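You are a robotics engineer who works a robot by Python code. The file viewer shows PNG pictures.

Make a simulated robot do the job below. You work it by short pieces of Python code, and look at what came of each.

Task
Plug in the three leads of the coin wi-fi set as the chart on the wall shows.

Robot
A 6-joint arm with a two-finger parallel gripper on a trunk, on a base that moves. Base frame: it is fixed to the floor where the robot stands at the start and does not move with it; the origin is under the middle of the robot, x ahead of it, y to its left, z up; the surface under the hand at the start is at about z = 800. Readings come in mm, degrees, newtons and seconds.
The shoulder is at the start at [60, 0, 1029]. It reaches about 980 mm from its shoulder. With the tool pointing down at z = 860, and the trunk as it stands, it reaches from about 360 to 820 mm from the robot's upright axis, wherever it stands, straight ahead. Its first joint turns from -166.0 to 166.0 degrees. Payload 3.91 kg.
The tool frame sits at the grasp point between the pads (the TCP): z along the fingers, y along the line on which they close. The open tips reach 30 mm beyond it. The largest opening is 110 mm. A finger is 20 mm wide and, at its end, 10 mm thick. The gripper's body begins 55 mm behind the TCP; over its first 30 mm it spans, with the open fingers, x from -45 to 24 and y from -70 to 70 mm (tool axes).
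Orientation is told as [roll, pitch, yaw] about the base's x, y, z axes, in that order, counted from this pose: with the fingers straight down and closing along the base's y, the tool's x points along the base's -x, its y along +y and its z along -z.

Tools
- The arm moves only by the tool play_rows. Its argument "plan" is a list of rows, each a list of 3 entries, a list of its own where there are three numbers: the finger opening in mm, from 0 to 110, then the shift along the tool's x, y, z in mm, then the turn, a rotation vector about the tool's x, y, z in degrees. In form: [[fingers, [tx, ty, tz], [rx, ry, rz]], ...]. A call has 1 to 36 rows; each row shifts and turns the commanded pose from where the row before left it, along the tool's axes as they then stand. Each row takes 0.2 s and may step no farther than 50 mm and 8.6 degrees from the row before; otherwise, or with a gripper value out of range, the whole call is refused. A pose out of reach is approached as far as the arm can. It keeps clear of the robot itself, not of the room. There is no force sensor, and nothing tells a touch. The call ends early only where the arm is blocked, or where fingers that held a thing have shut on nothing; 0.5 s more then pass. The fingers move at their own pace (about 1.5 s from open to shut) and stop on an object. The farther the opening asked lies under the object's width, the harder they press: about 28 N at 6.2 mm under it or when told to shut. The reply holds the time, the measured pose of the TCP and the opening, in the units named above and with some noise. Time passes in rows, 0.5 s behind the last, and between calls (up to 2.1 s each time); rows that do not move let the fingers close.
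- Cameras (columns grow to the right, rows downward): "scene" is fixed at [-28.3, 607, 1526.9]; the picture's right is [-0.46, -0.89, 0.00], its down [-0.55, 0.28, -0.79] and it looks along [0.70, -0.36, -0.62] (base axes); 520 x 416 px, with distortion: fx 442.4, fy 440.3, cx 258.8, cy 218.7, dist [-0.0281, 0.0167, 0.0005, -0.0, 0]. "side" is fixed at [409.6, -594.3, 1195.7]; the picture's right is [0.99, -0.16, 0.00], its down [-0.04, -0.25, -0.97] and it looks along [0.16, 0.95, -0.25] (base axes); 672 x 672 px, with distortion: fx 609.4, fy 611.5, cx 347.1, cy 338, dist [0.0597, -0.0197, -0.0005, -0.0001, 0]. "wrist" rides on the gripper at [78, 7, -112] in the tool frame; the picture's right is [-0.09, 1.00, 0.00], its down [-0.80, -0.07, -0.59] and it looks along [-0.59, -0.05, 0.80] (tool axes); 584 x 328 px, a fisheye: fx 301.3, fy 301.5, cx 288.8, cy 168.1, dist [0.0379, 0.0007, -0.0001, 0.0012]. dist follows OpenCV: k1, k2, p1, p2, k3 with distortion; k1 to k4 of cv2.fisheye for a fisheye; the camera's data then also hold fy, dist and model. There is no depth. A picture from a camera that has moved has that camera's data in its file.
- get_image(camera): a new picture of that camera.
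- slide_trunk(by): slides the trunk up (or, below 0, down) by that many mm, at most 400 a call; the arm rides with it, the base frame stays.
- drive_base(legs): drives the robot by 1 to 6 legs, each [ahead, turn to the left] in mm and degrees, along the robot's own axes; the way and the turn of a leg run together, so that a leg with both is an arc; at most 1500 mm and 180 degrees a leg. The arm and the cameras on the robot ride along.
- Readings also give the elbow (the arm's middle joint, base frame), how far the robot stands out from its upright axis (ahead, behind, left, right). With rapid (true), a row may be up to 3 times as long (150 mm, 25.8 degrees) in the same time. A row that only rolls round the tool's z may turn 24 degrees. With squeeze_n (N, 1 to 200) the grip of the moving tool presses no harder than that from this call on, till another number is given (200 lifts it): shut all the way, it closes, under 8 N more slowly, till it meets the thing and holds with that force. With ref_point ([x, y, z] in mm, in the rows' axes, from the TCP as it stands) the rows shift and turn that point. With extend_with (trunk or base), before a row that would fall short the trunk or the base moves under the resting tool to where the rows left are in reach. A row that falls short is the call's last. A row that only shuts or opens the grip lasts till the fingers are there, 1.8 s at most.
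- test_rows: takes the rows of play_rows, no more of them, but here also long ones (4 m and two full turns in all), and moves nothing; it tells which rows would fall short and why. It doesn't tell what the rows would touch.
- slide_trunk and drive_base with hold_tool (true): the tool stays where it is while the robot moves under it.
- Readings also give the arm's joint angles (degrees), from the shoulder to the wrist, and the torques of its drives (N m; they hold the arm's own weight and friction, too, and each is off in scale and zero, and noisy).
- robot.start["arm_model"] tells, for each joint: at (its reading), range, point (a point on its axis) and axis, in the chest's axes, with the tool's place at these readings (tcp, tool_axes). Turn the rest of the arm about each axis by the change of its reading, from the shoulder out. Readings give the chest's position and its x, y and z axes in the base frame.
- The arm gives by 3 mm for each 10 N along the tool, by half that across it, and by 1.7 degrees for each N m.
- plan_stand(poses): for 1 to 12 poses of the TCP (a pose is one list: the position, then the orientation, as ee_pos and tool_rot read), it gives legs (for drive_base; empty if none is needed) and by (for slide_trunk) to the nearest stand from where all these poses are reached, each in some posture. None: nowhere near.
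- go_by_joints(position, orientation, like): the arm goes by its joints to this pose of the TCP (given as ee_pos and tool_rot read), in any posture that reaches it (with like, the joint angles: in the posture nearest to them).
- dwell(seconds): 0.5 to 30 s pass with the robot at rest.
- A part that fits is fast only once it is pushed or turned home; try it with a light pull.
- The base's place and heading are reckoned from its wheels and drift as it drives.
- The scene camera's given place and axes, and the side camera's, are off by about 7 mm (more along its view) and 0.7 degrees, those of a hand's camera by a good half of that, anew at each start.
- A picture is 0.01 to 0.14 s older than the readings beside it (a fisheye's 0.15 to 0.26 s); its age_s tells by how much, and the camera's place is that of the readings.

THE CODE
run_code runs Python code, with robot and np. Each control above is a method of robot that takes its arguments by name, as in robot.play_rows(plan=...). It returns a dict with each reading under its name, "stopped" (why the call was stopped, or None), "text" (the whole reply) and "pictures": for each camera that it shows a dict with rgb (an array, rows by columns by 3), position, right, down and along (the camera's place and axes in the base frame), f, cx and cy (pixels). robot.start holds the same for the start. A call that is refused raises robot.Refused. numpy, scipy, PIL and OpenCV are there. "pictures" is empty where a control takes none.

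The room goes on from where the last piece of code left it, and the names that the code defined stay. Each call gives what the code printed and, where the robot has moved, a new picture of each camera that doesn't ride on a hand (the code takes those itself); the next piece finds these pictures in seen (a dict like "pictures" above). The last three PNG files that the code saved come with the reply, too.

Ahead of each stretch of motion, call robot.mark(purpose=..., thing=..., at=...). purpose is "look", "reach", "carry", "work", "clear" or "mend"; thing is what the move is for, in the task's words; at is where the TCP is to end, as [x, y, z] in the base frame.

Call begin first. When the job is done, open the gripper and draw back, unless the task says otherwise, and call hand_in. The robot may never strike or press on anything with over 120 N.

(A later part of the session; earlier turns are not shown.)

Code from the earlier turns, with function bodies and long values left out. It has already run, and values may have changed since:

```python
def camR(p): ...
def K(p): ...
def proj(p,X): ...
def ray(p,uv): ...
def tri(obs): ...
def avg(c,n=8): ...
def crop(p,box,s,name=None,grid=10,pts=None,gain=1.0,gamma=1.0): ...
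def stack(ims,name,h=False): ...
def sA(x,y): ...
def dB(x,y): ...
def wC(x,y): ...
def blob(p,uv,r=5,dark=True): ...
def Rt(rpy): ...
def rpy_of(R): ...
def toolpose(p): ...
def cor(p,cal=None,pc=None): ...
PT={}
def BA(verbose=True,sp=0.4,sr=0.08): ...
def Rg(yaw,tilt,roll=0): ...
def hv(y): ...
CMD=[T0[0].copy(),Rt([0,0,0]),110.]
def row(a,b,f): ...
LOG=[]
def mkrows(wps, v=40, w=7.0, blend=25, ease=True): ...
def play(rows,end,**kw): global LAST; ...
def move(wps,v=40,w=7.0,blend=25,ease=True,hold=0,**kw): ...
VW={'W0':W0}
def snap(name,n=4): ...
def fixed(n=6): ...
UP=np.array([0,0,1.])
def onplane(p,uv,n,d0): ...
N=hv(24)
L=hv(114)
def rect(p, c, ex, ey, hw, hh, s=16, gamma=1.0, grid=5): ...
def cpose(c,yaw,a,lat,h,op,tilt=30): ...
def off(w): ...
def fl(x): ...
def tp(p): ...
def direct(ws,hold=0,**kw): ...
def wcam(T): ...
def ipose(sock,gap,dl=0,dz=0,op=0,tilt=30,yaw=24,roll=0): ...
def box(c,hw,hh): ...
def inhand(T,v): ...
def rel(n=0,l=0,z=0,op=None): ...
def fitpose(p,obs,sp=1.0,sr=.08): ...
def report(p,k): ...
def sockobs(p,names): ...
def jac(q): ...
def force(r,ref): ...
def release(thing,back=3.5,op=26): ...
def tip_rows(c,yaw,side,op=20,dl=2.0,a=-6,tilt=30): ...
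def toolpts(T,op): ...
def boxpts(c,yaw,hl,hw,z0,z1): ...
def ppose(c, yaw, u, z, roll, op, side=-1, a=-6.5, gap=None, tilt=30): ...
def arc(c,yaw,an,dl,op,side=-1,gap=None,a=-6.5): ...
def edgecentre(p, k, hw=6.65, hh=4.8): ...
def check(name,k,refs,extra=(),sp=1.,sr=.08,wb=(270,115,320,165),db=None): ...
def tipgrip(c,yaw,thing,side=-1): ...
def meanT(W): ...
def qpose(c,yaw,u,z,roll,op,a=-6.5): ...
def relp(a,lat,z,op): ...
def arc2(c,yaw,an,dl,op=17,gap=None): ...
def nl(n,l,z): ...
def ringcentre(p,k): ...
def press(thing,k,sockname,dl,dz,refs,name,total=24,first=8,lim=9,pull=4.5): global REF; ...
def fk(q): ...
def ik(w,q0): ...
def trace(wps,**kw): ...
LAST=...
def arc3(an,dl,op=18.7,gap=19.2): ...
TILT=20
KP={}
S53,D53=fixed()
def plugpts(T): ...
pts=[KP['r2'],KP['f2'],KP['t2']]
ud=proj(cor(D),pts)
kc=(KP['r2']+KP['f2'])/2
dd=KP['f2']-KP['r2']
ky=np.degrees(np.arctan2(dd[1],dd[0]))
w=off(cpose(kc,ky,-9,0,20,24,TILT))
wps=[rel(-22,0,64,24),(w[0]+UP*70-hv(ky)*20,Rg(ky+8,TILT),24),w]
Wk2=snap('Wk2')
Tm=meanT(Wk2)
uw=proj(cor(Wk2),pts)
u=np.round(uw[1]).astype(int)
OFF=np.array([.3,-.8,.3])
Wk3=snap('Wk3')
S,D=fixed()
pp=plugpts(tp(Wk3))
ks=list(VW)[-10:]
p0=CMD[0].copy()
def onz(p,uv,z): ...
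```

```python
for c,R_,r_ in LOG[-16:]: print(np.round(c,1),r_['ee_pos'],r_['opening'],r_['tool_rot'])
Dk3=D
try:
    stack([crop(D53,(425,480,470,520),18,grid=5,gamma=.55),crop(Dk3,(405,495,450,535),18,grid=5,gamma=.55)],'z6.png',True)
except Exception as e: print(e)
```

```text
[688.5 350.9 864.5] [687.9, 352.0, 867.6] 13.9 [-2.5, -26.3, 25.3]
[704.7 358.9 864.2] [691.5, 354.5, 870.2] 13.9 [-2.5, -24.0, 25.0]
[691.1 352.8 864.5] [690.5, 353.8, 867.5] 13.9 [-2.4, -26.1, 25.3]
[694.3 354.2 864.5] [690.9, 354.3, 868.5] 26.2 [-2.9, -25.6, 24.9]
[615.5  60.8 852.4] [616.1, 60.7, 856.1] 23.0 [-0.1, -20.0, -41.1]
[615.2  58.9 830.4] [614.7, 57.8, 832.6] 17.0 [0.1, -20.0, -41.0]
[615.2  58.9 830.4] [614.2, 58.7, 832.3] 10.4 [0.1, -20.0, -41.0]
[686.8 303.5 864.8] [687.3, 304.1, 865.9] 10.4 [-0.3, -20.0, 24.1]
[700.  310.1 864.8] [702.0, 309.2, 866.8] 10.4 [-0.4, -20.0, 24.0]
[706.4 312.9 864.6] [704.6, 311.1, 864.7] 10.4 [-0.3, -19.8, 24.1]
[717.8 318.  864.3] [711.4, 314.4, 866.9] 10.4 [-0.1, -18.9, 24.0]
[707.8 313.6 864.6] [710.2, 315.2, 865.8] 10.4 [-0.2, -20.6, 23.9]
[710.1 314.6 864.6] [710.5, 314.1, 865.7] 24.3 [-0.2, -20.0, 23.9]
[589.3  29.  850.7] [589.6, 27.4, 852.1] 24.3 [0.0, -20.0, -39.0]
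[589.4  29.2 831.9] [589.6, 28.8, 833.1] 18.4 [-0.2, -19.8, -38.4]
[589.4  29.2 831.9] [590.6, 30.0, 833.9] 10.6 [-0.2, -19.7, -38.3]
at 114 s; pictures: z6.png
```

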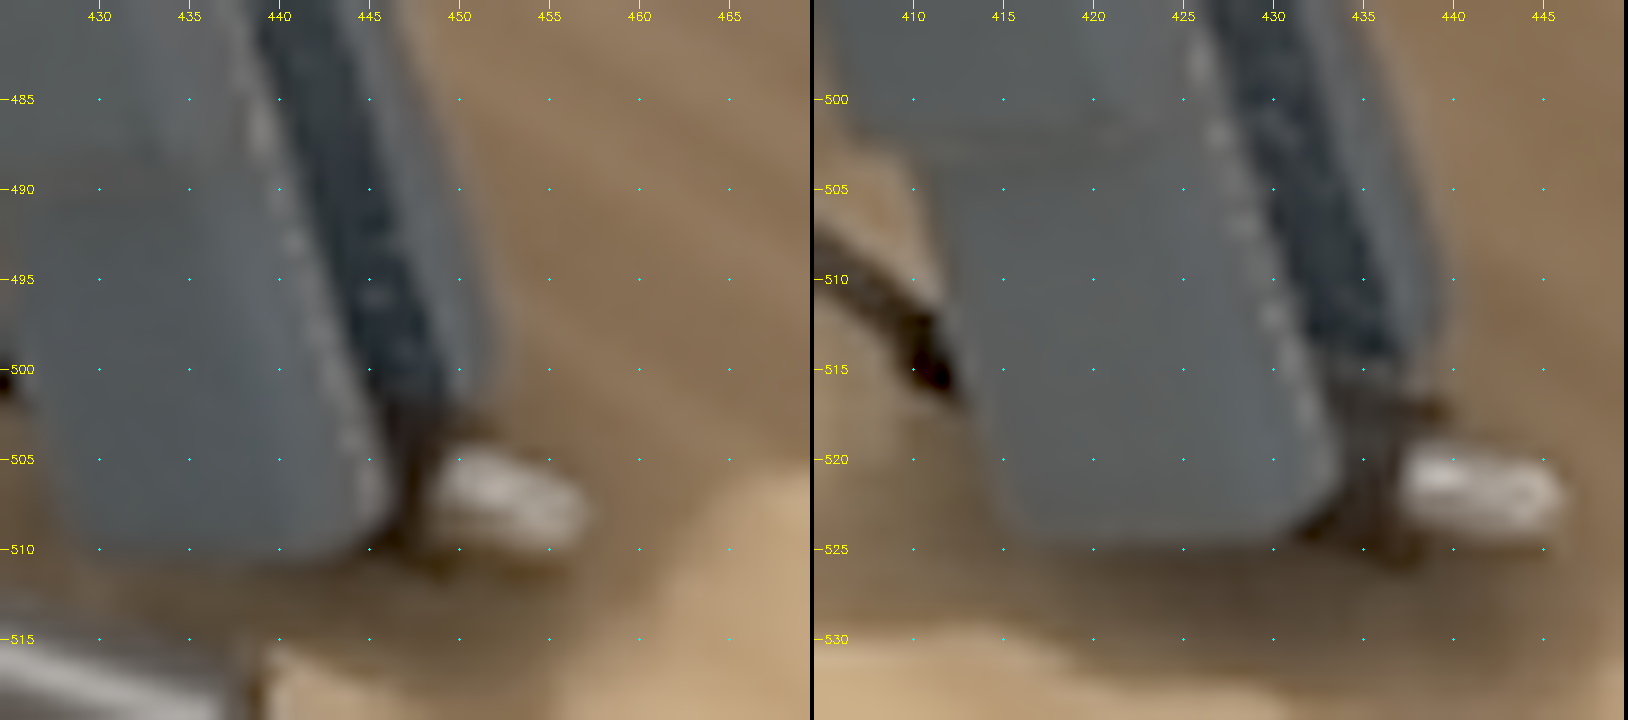

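```python
NOSE=np.array([31.3,-.2,-27.8])
l12=PT['12V']@L
wps=[(p0+UP*35-N*10,CMD[1],0),(nl(-288,-195,140),Rg(-25,TILT),0),(nl(-200,-175,150),Rg(3,TILT),0),(nl(-78,l12,100),Rg(24,TILT),0),ipose('12V',16,tilt=TILT)]
print(robot.test_rows(plan=mkrows(wps,v=28,blend=45))['text'][:200])
robot.mark(purpose='carry',thing='second plug of the black lead, to the supply 12 V socket',at=fl(wps[-1][0]))
r=move(wps,v=28,blend=45,hold=2)
v=check('W60','12V',['12V','5V'],wb=(260,110,370,200),sp=2)
import shutil;shutil.copy('a.png','z7.png')
crop(W60,(0,0,584,328),2,'z8.png',grid=0,gamma=.7)
```

```text
every row is in reach
19 rows; stopped None t 118.1 pos [748.3, 168.0, 866.5] err(n,l,z) [-0.8  -0.85  0.21] drot [-0.05 -0.13 -0.13] open 10.6 tq [-0.68, -16.88, -0.01, -8.31, 0.13, -0.35, 0.04] chest [-0.1, -0.5, 928.1]
12V ring -0.4499999999999993 -0.05000000000000071 0.58102554
5V ring -0.75 -0.15000000000000036 0.64187676
pose fit [ 0.97 -0.1  -0.47  0.01  0.   -0.01] res px [ 0.02 -0.06 -0.02  0.06]
nose-sock n,l,z [-15.47  -0.03  -1.77]
at 118 s; pictures: scene, side, a.png, z7.png, z8.png
```

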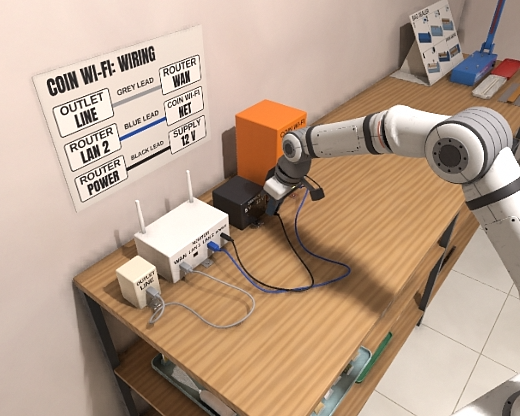

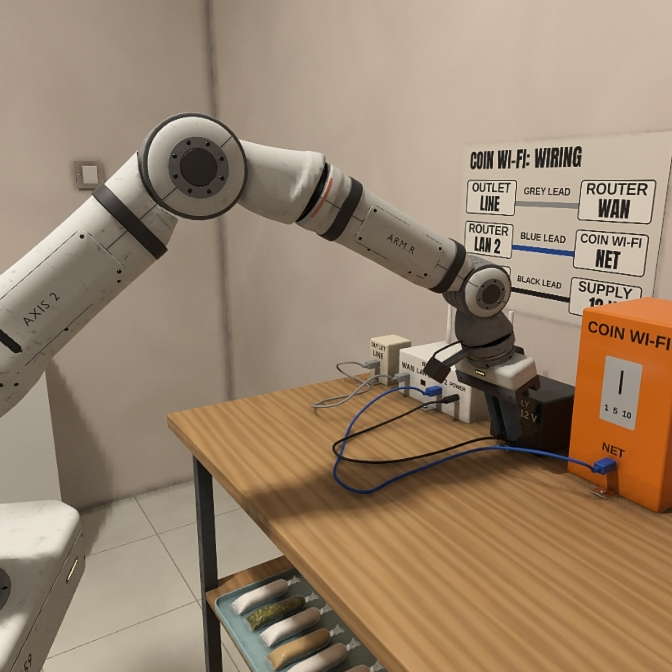

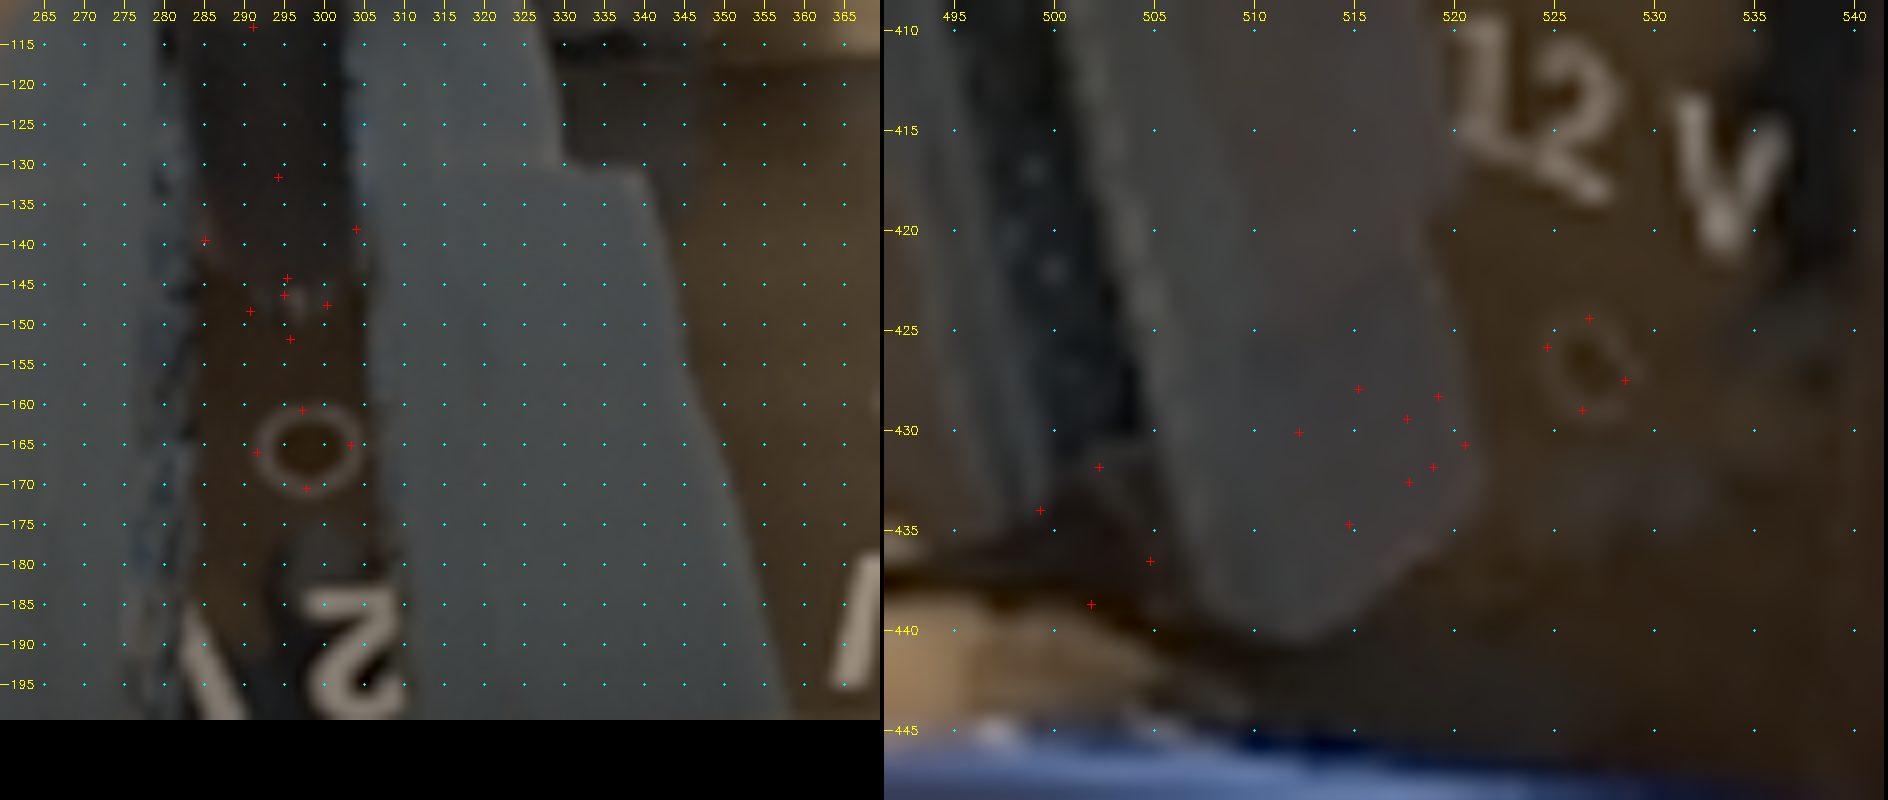

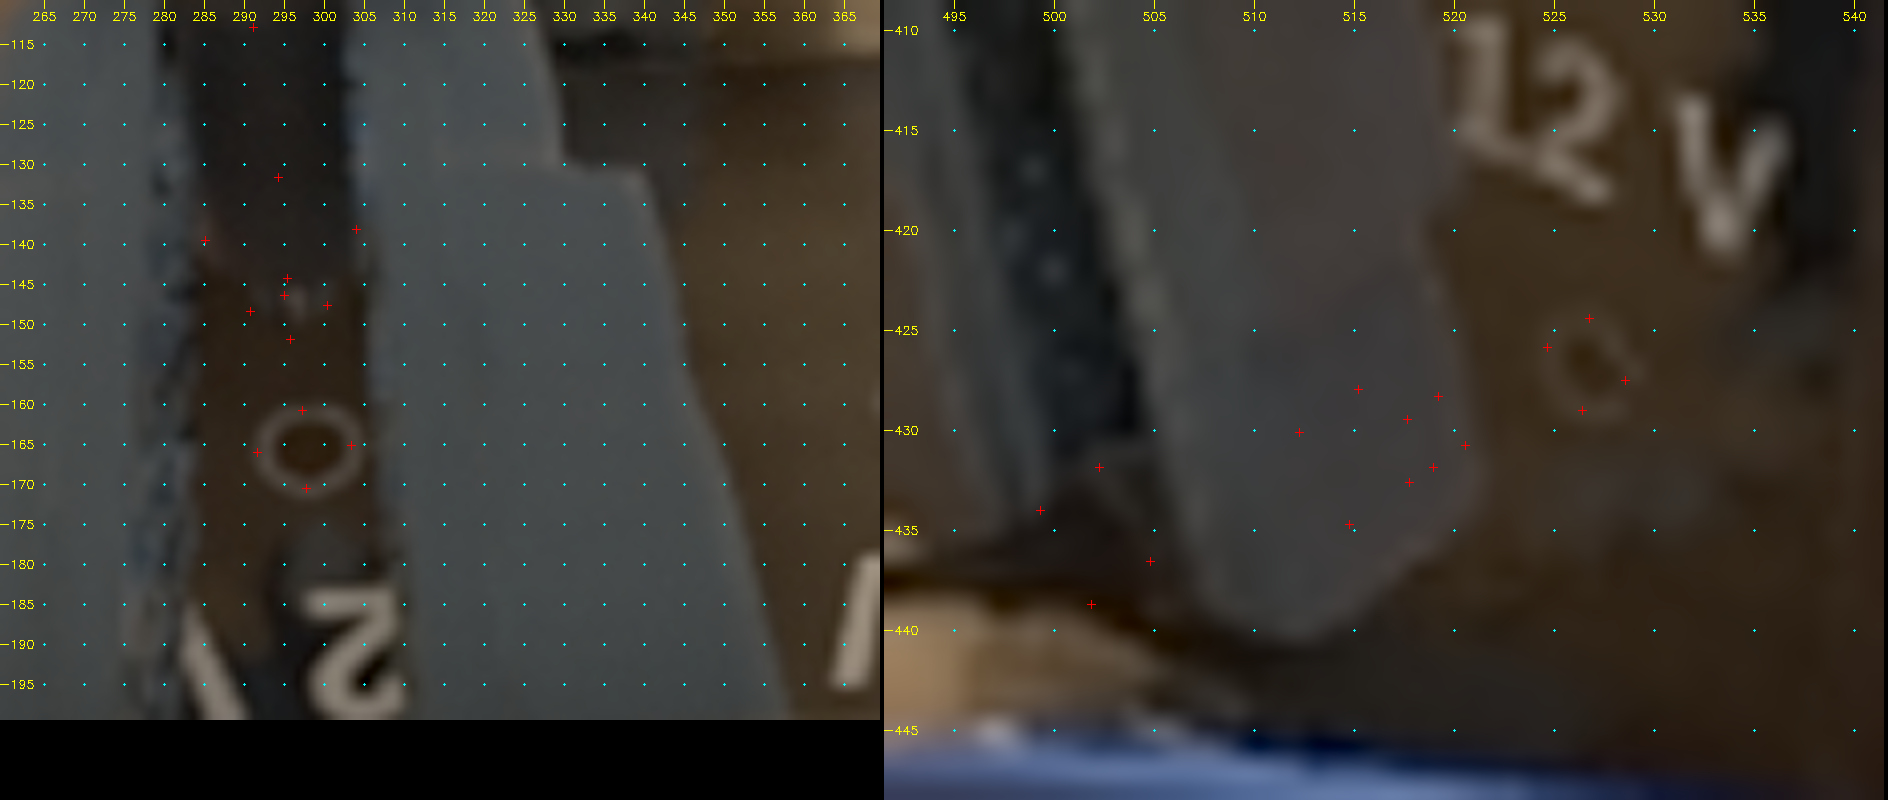

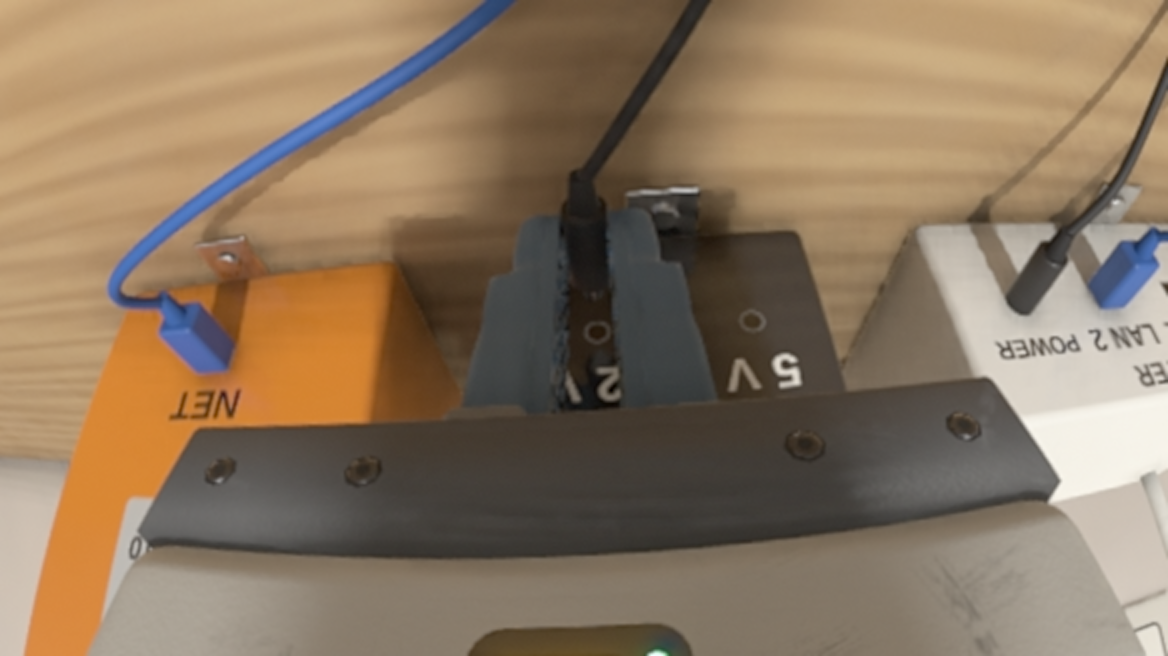

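```python
N2=NOSE.copy();NOSE=np.array([30.7,-.2,-26.5])
for k in('W54','W55','W56a','W56'): report(VW[k],'POWER')
NOSE=N2
robot.mark(purpose='carry',thing='second plug of the black lead, to the supply 12 V socket',at=fl(rel(12.5,0,1.4)[0]))
r=move([rel(12.5,0,1.4)],v=6,hold=1)
v=check('W61','12V',['5V'],wb=(275,125,320,170),sp=2)
shutil.copy('a.png','z9.png')
stack([crop(W55,(278,125,312,170),16,grid=5,gamma=.5),crop(W60,(278,125,312,170),16,grid=5,gamma=.6,gain=1.7),crop(W61,(278,125,312,170),16,grid=5,gamma=.6,gain=1.7)],'z10.png',True)
```

```text
nose-sock n,l,z [-17.15  -0.74  -0.19]
nose-sock n,l,z [-1.79 -0.06  0.29]
nose-sock n,l,z [ 9.81 -0.21 -0.14]
nose-sock n,l,z [9.87 0.03 0.13]
5 rows; stopped None t 119.3 pos [759.2, 172.2, 868.2] err(n,l,z) [-1.63 -1.45  0.51] drot [-0.05 -0.13 -0.13] open 10.6 tq [-0.3, -17.43, 0.1, -7.85, 0.29, -0.41, -0.02] chest [0.1, -0.5, 928.1]
5V ring -0.5500000000000007 -0.34999999999999964 0.6132199
pose fit [ 0.43 -0.32  0.16 -0.   -0.   -0.  ] res px [-0.  0.]
nose-sock n,l,z [-4.14 -0.53  0.88]
at 119 s; pictures: scene, side, a.png, z9.png, z10.png
```

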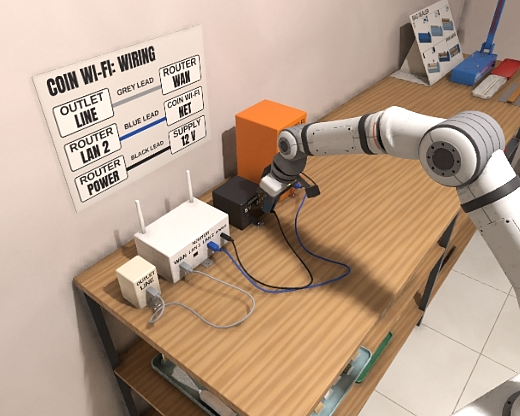

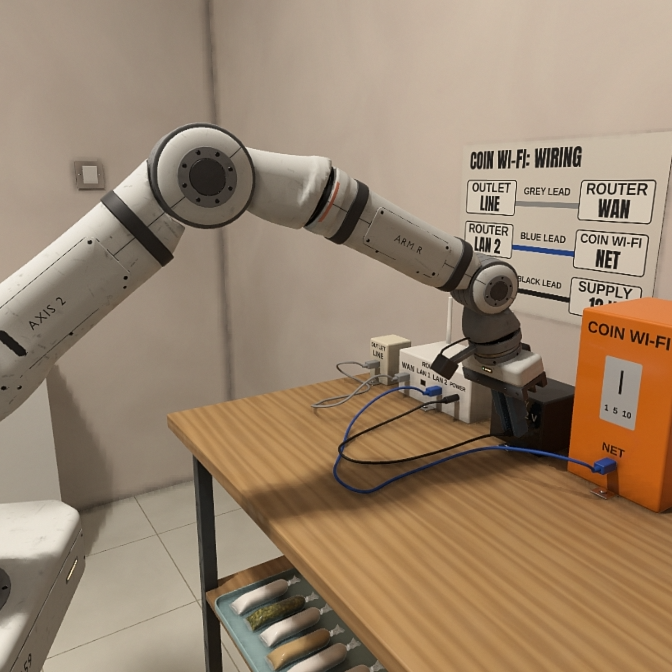

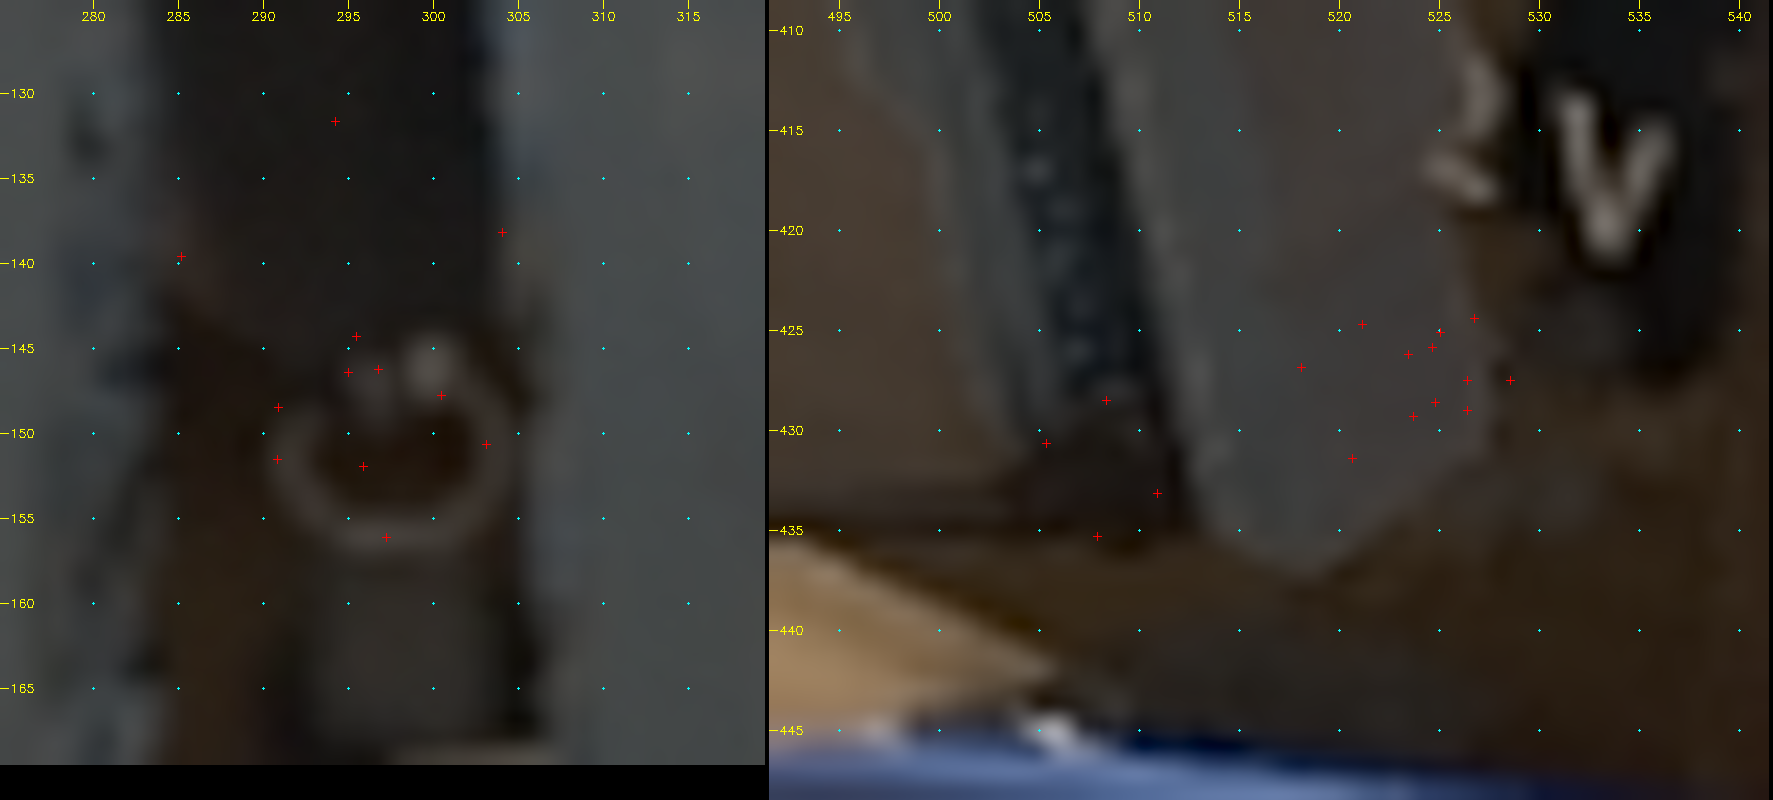

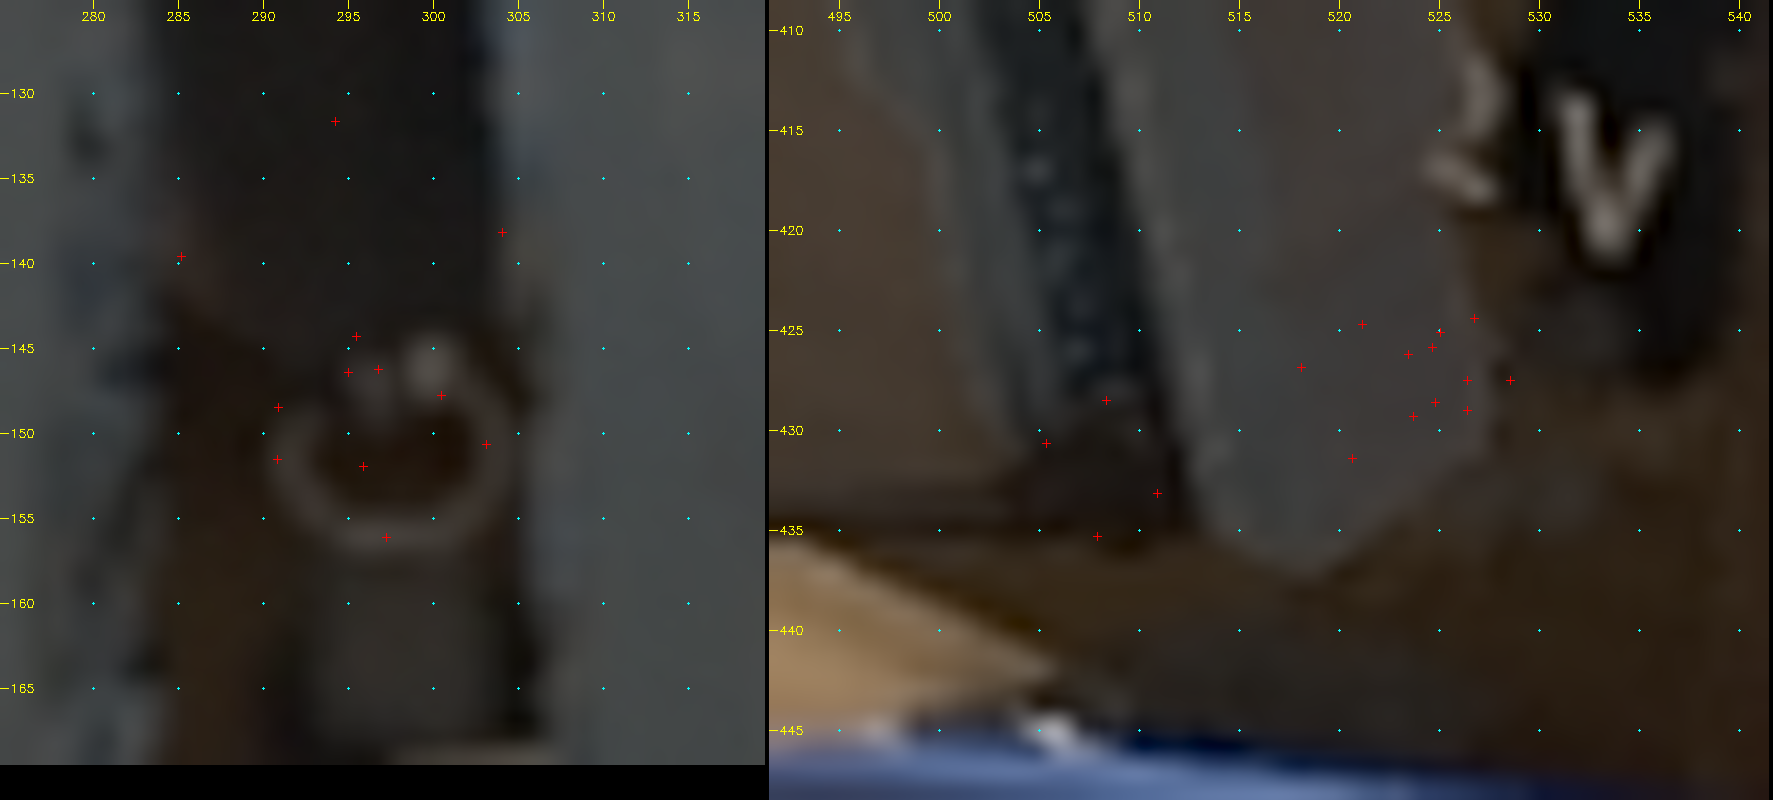

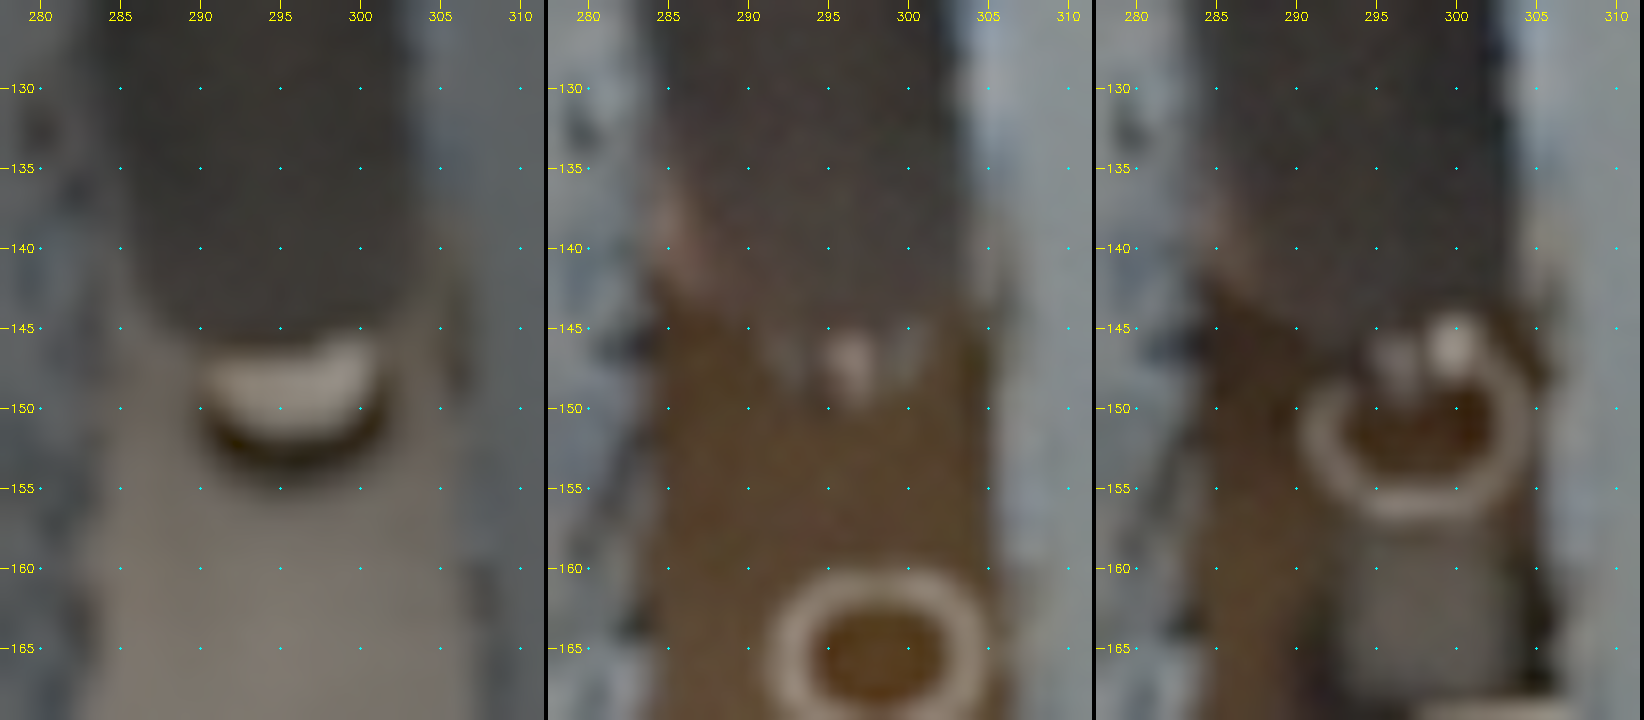

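```python
v=press('second plug of the black lead','12V','supply 12 V',0.7,-0.3,['5V'],'W62',total=21.3,first=9,pull=3.6)
ims=[crop(globals()[k],(270,85,320,170),9,grid=5,gamma=.6,gain=1.6) for k in('W61','W62a','W62') if k in globals()]
stack(ims,'z11.png',True)
ims=[crop(globals()[k],(495,405,540,445),12,grid=5,gamma=.6,gain=1.6) for k in('D61','D62a','D62') if k in globals()]
stack(ims,'z12.png',True)
```

```text
3 rows; stopped None t 120.2 pos [766.8, 175.5, 868.1] err(n,l,z) [-2.34 -2.23  0.71] drot [-0.21  0.24 -0.23] open 10.5 tq [-4.08, -18.07, 0.05, -10.2, 0.87, -1.47, 0.02] chest [-0.5, -0.7, 928.1]
  force n,l,z [5.48 3.06 0.87]
5 rows; stopped None t 121.3 pos [773.4, 179.6, 869.0] err(n,l,z) [-6.95 -1.17  1.91] drot [-0.44  1.23 -0.07] open 10.8 tq [-4.29, -18.29, -0.1, -14.71, 1.06, -4.5, 0.05] chest [-2.1, -0.5, 927.9]
  force n,l,z [19.06  0.99 -0.02]
5V ring 0.34999999999999964 -0.34999999999999964 0.6333146
pose fit [-0.07  0.39  0.26  0.    0.    0.  ] res px [0. 0.]
nose-sock n,l,z [10.18  0.27 -0.05]
4 rows; stopped None t 122.2 pos [772.4, 179.9, 867.4] err(n,l,z) [ 2.81 -0.49  0.01] drot [-0.05 -0.35 -0.17] open 10.5 tq [1.14, -17.63, 0.21, -7.18, -0.1, 0.4, -0.01] chest [1.0, 0.6, 928.9]
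  force n,l,z [-4.38 -1.34  1.24]
5V ring 0.05000000000000071 -0.75 0.62166953
pose fit [ 0.24  0.28  0.47  0.01 -0.   -0.  ] res px [0. 0.]
nose-sock n,l,z [9.87 0.04 0.38]
at 122 s; pictures: scene, side, a.png, z11.png, z12.png
```

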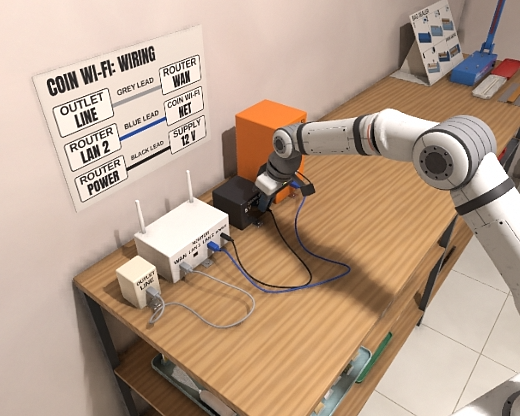

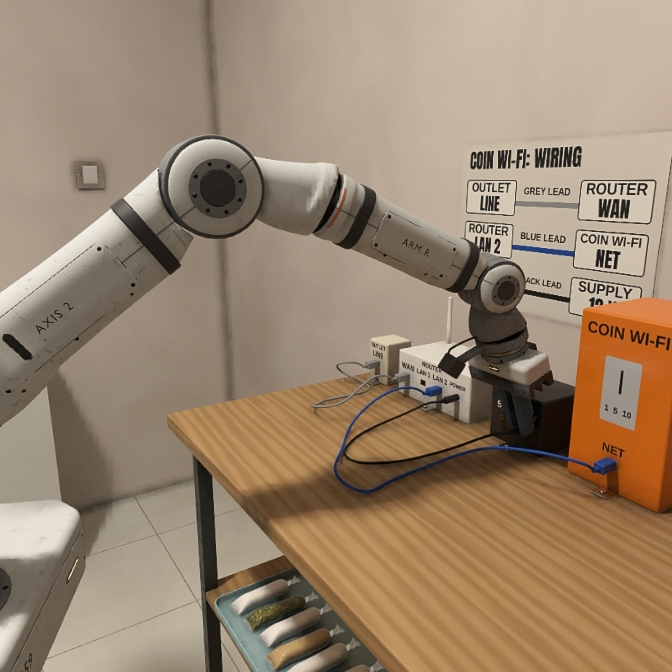

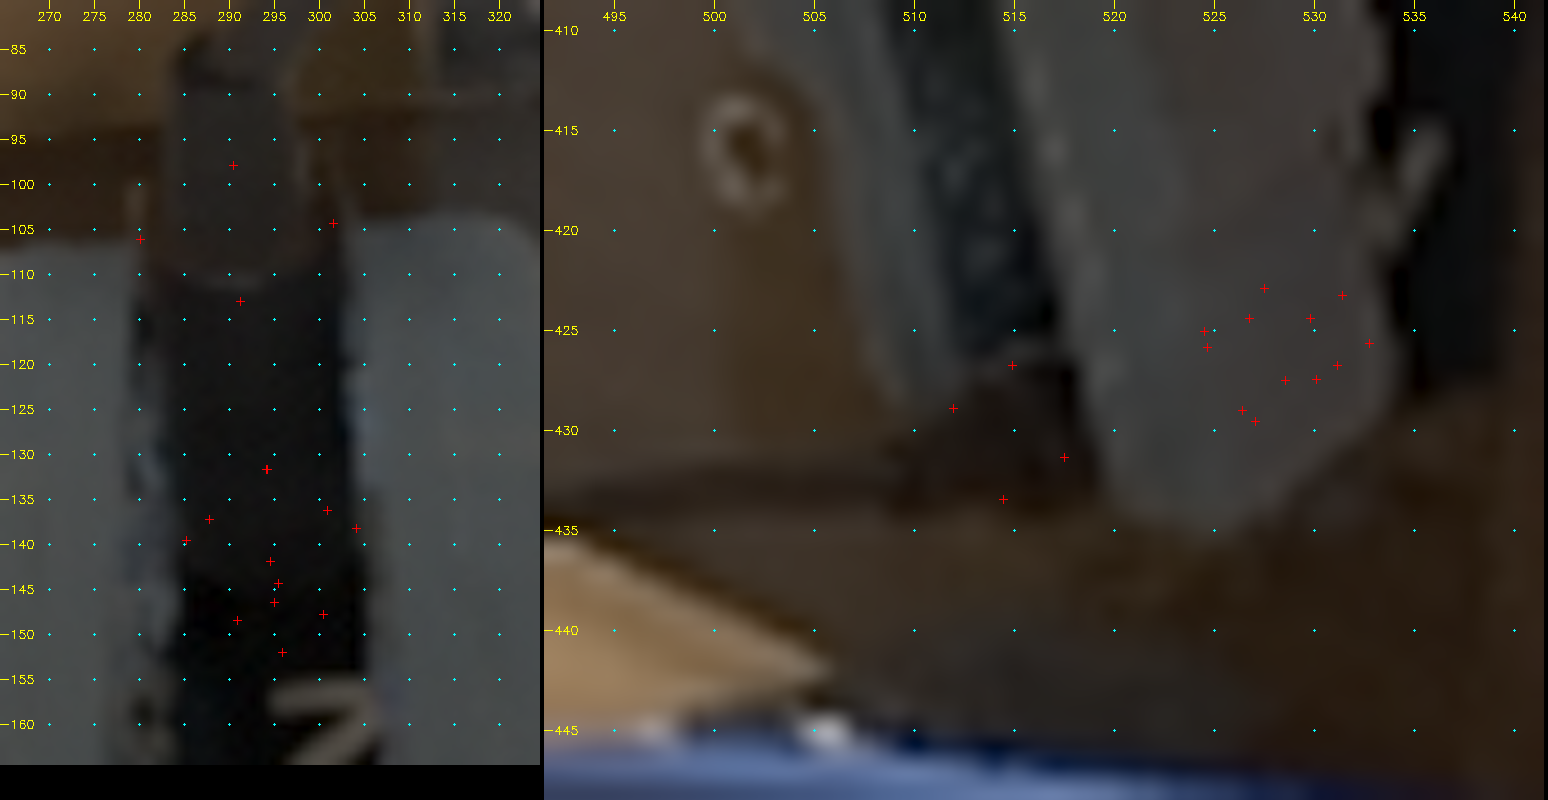

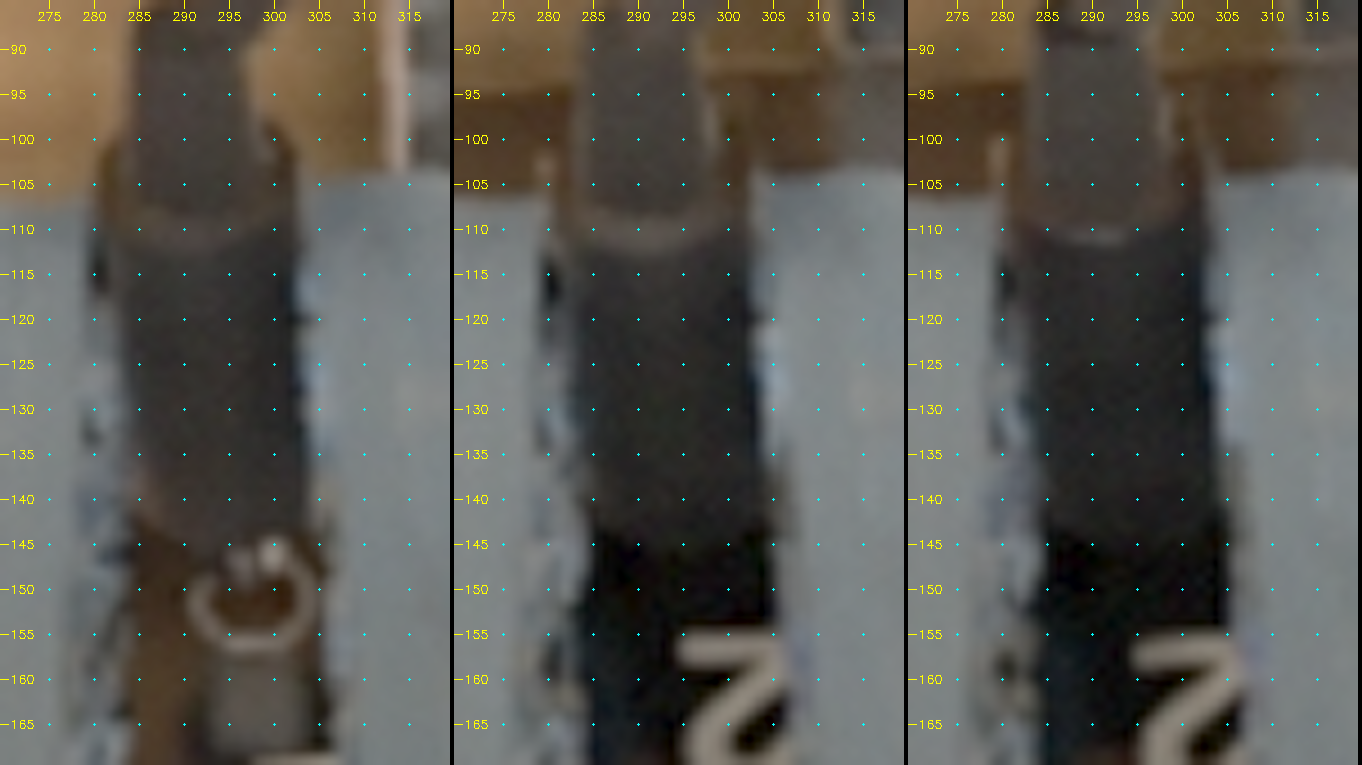

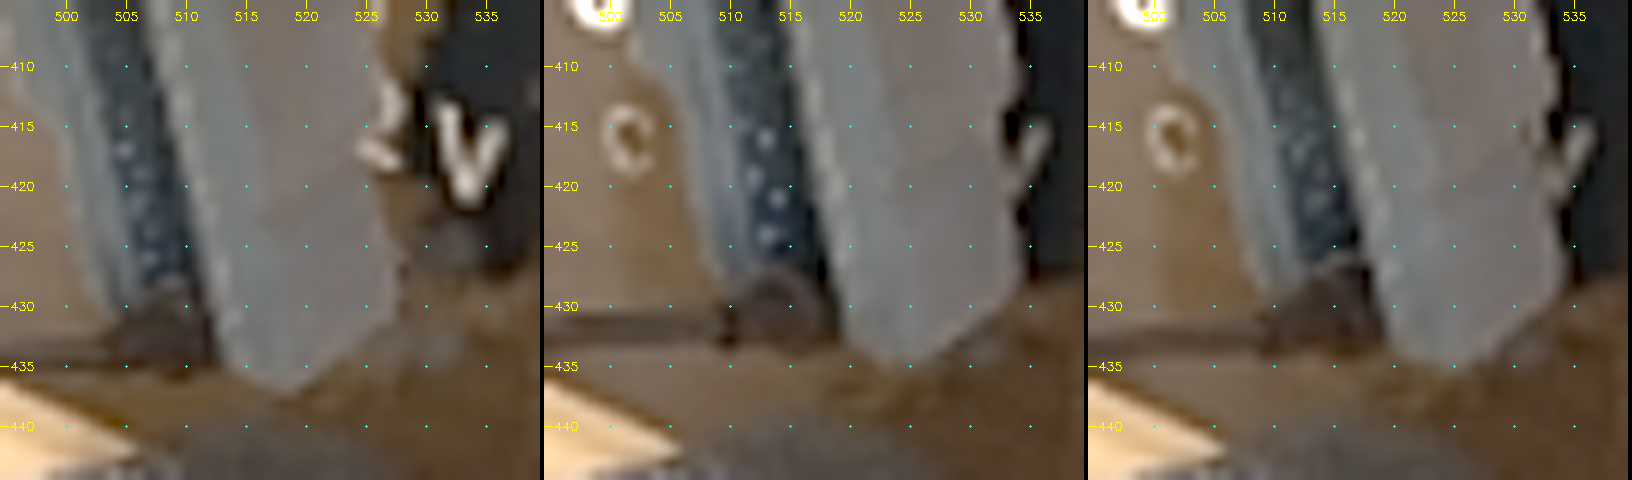

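```python
endp=nl(-175,-130,235)
robot.mark(purpose='clear',thing='second plug of the black lead',at=fl(endp))
direct([rel(2.5,0,0),(CMD[0]+N*2.5,CMD[1],28)])
wps=[rel(-22,0,64,28),(endp,Rg(24,TILT),80)]
print(robot.test_rows(plan=mkrows(wps,v=34,blend=40))['text'][:200])
r=move(wps,v=34,blend=40,hold=1)
WF=snap('WF',6);SF,DF=fixed(8)
crop(WF,(0,60,584,260),3,'z13.png',grid=0,gamma=.7)
crop(DF,(340,325,630,500),6,'z14.png',grid=0,gamma=.7)
crop(SF,(105,150,365,340),6,'z15.png',grid=0,gamma=.8)
```

```text
2 rows; stopped None t 123.1 pos [772.7, 180.0, 867.8] err(n,l,z) [ 0.62 -0.52  0.41] drot [-0.05 -0.35 -0.17] open 27.8 tq [-0.56, -17.53, 0.15, -8.35, 0.08, -0.35, 0.06] chest [0.5, 0.4, 929.0]
every row is in reach
10 rows; stopped None t 125.5 pos [621.3, 133.8, 1037.5] err(n,l,z) [-2.49 -0.47  2.18] drot [-0.14 -0.39 -0.2 ] open 79.3 tq [-0.61, -11.68, -0.01, -8.08, 0.18, -0.22, 0.04] chest [0.5, 0.4, 928.9]
at 126 s; pictures: scene, side, z13.png, z14.png, z15.png
```

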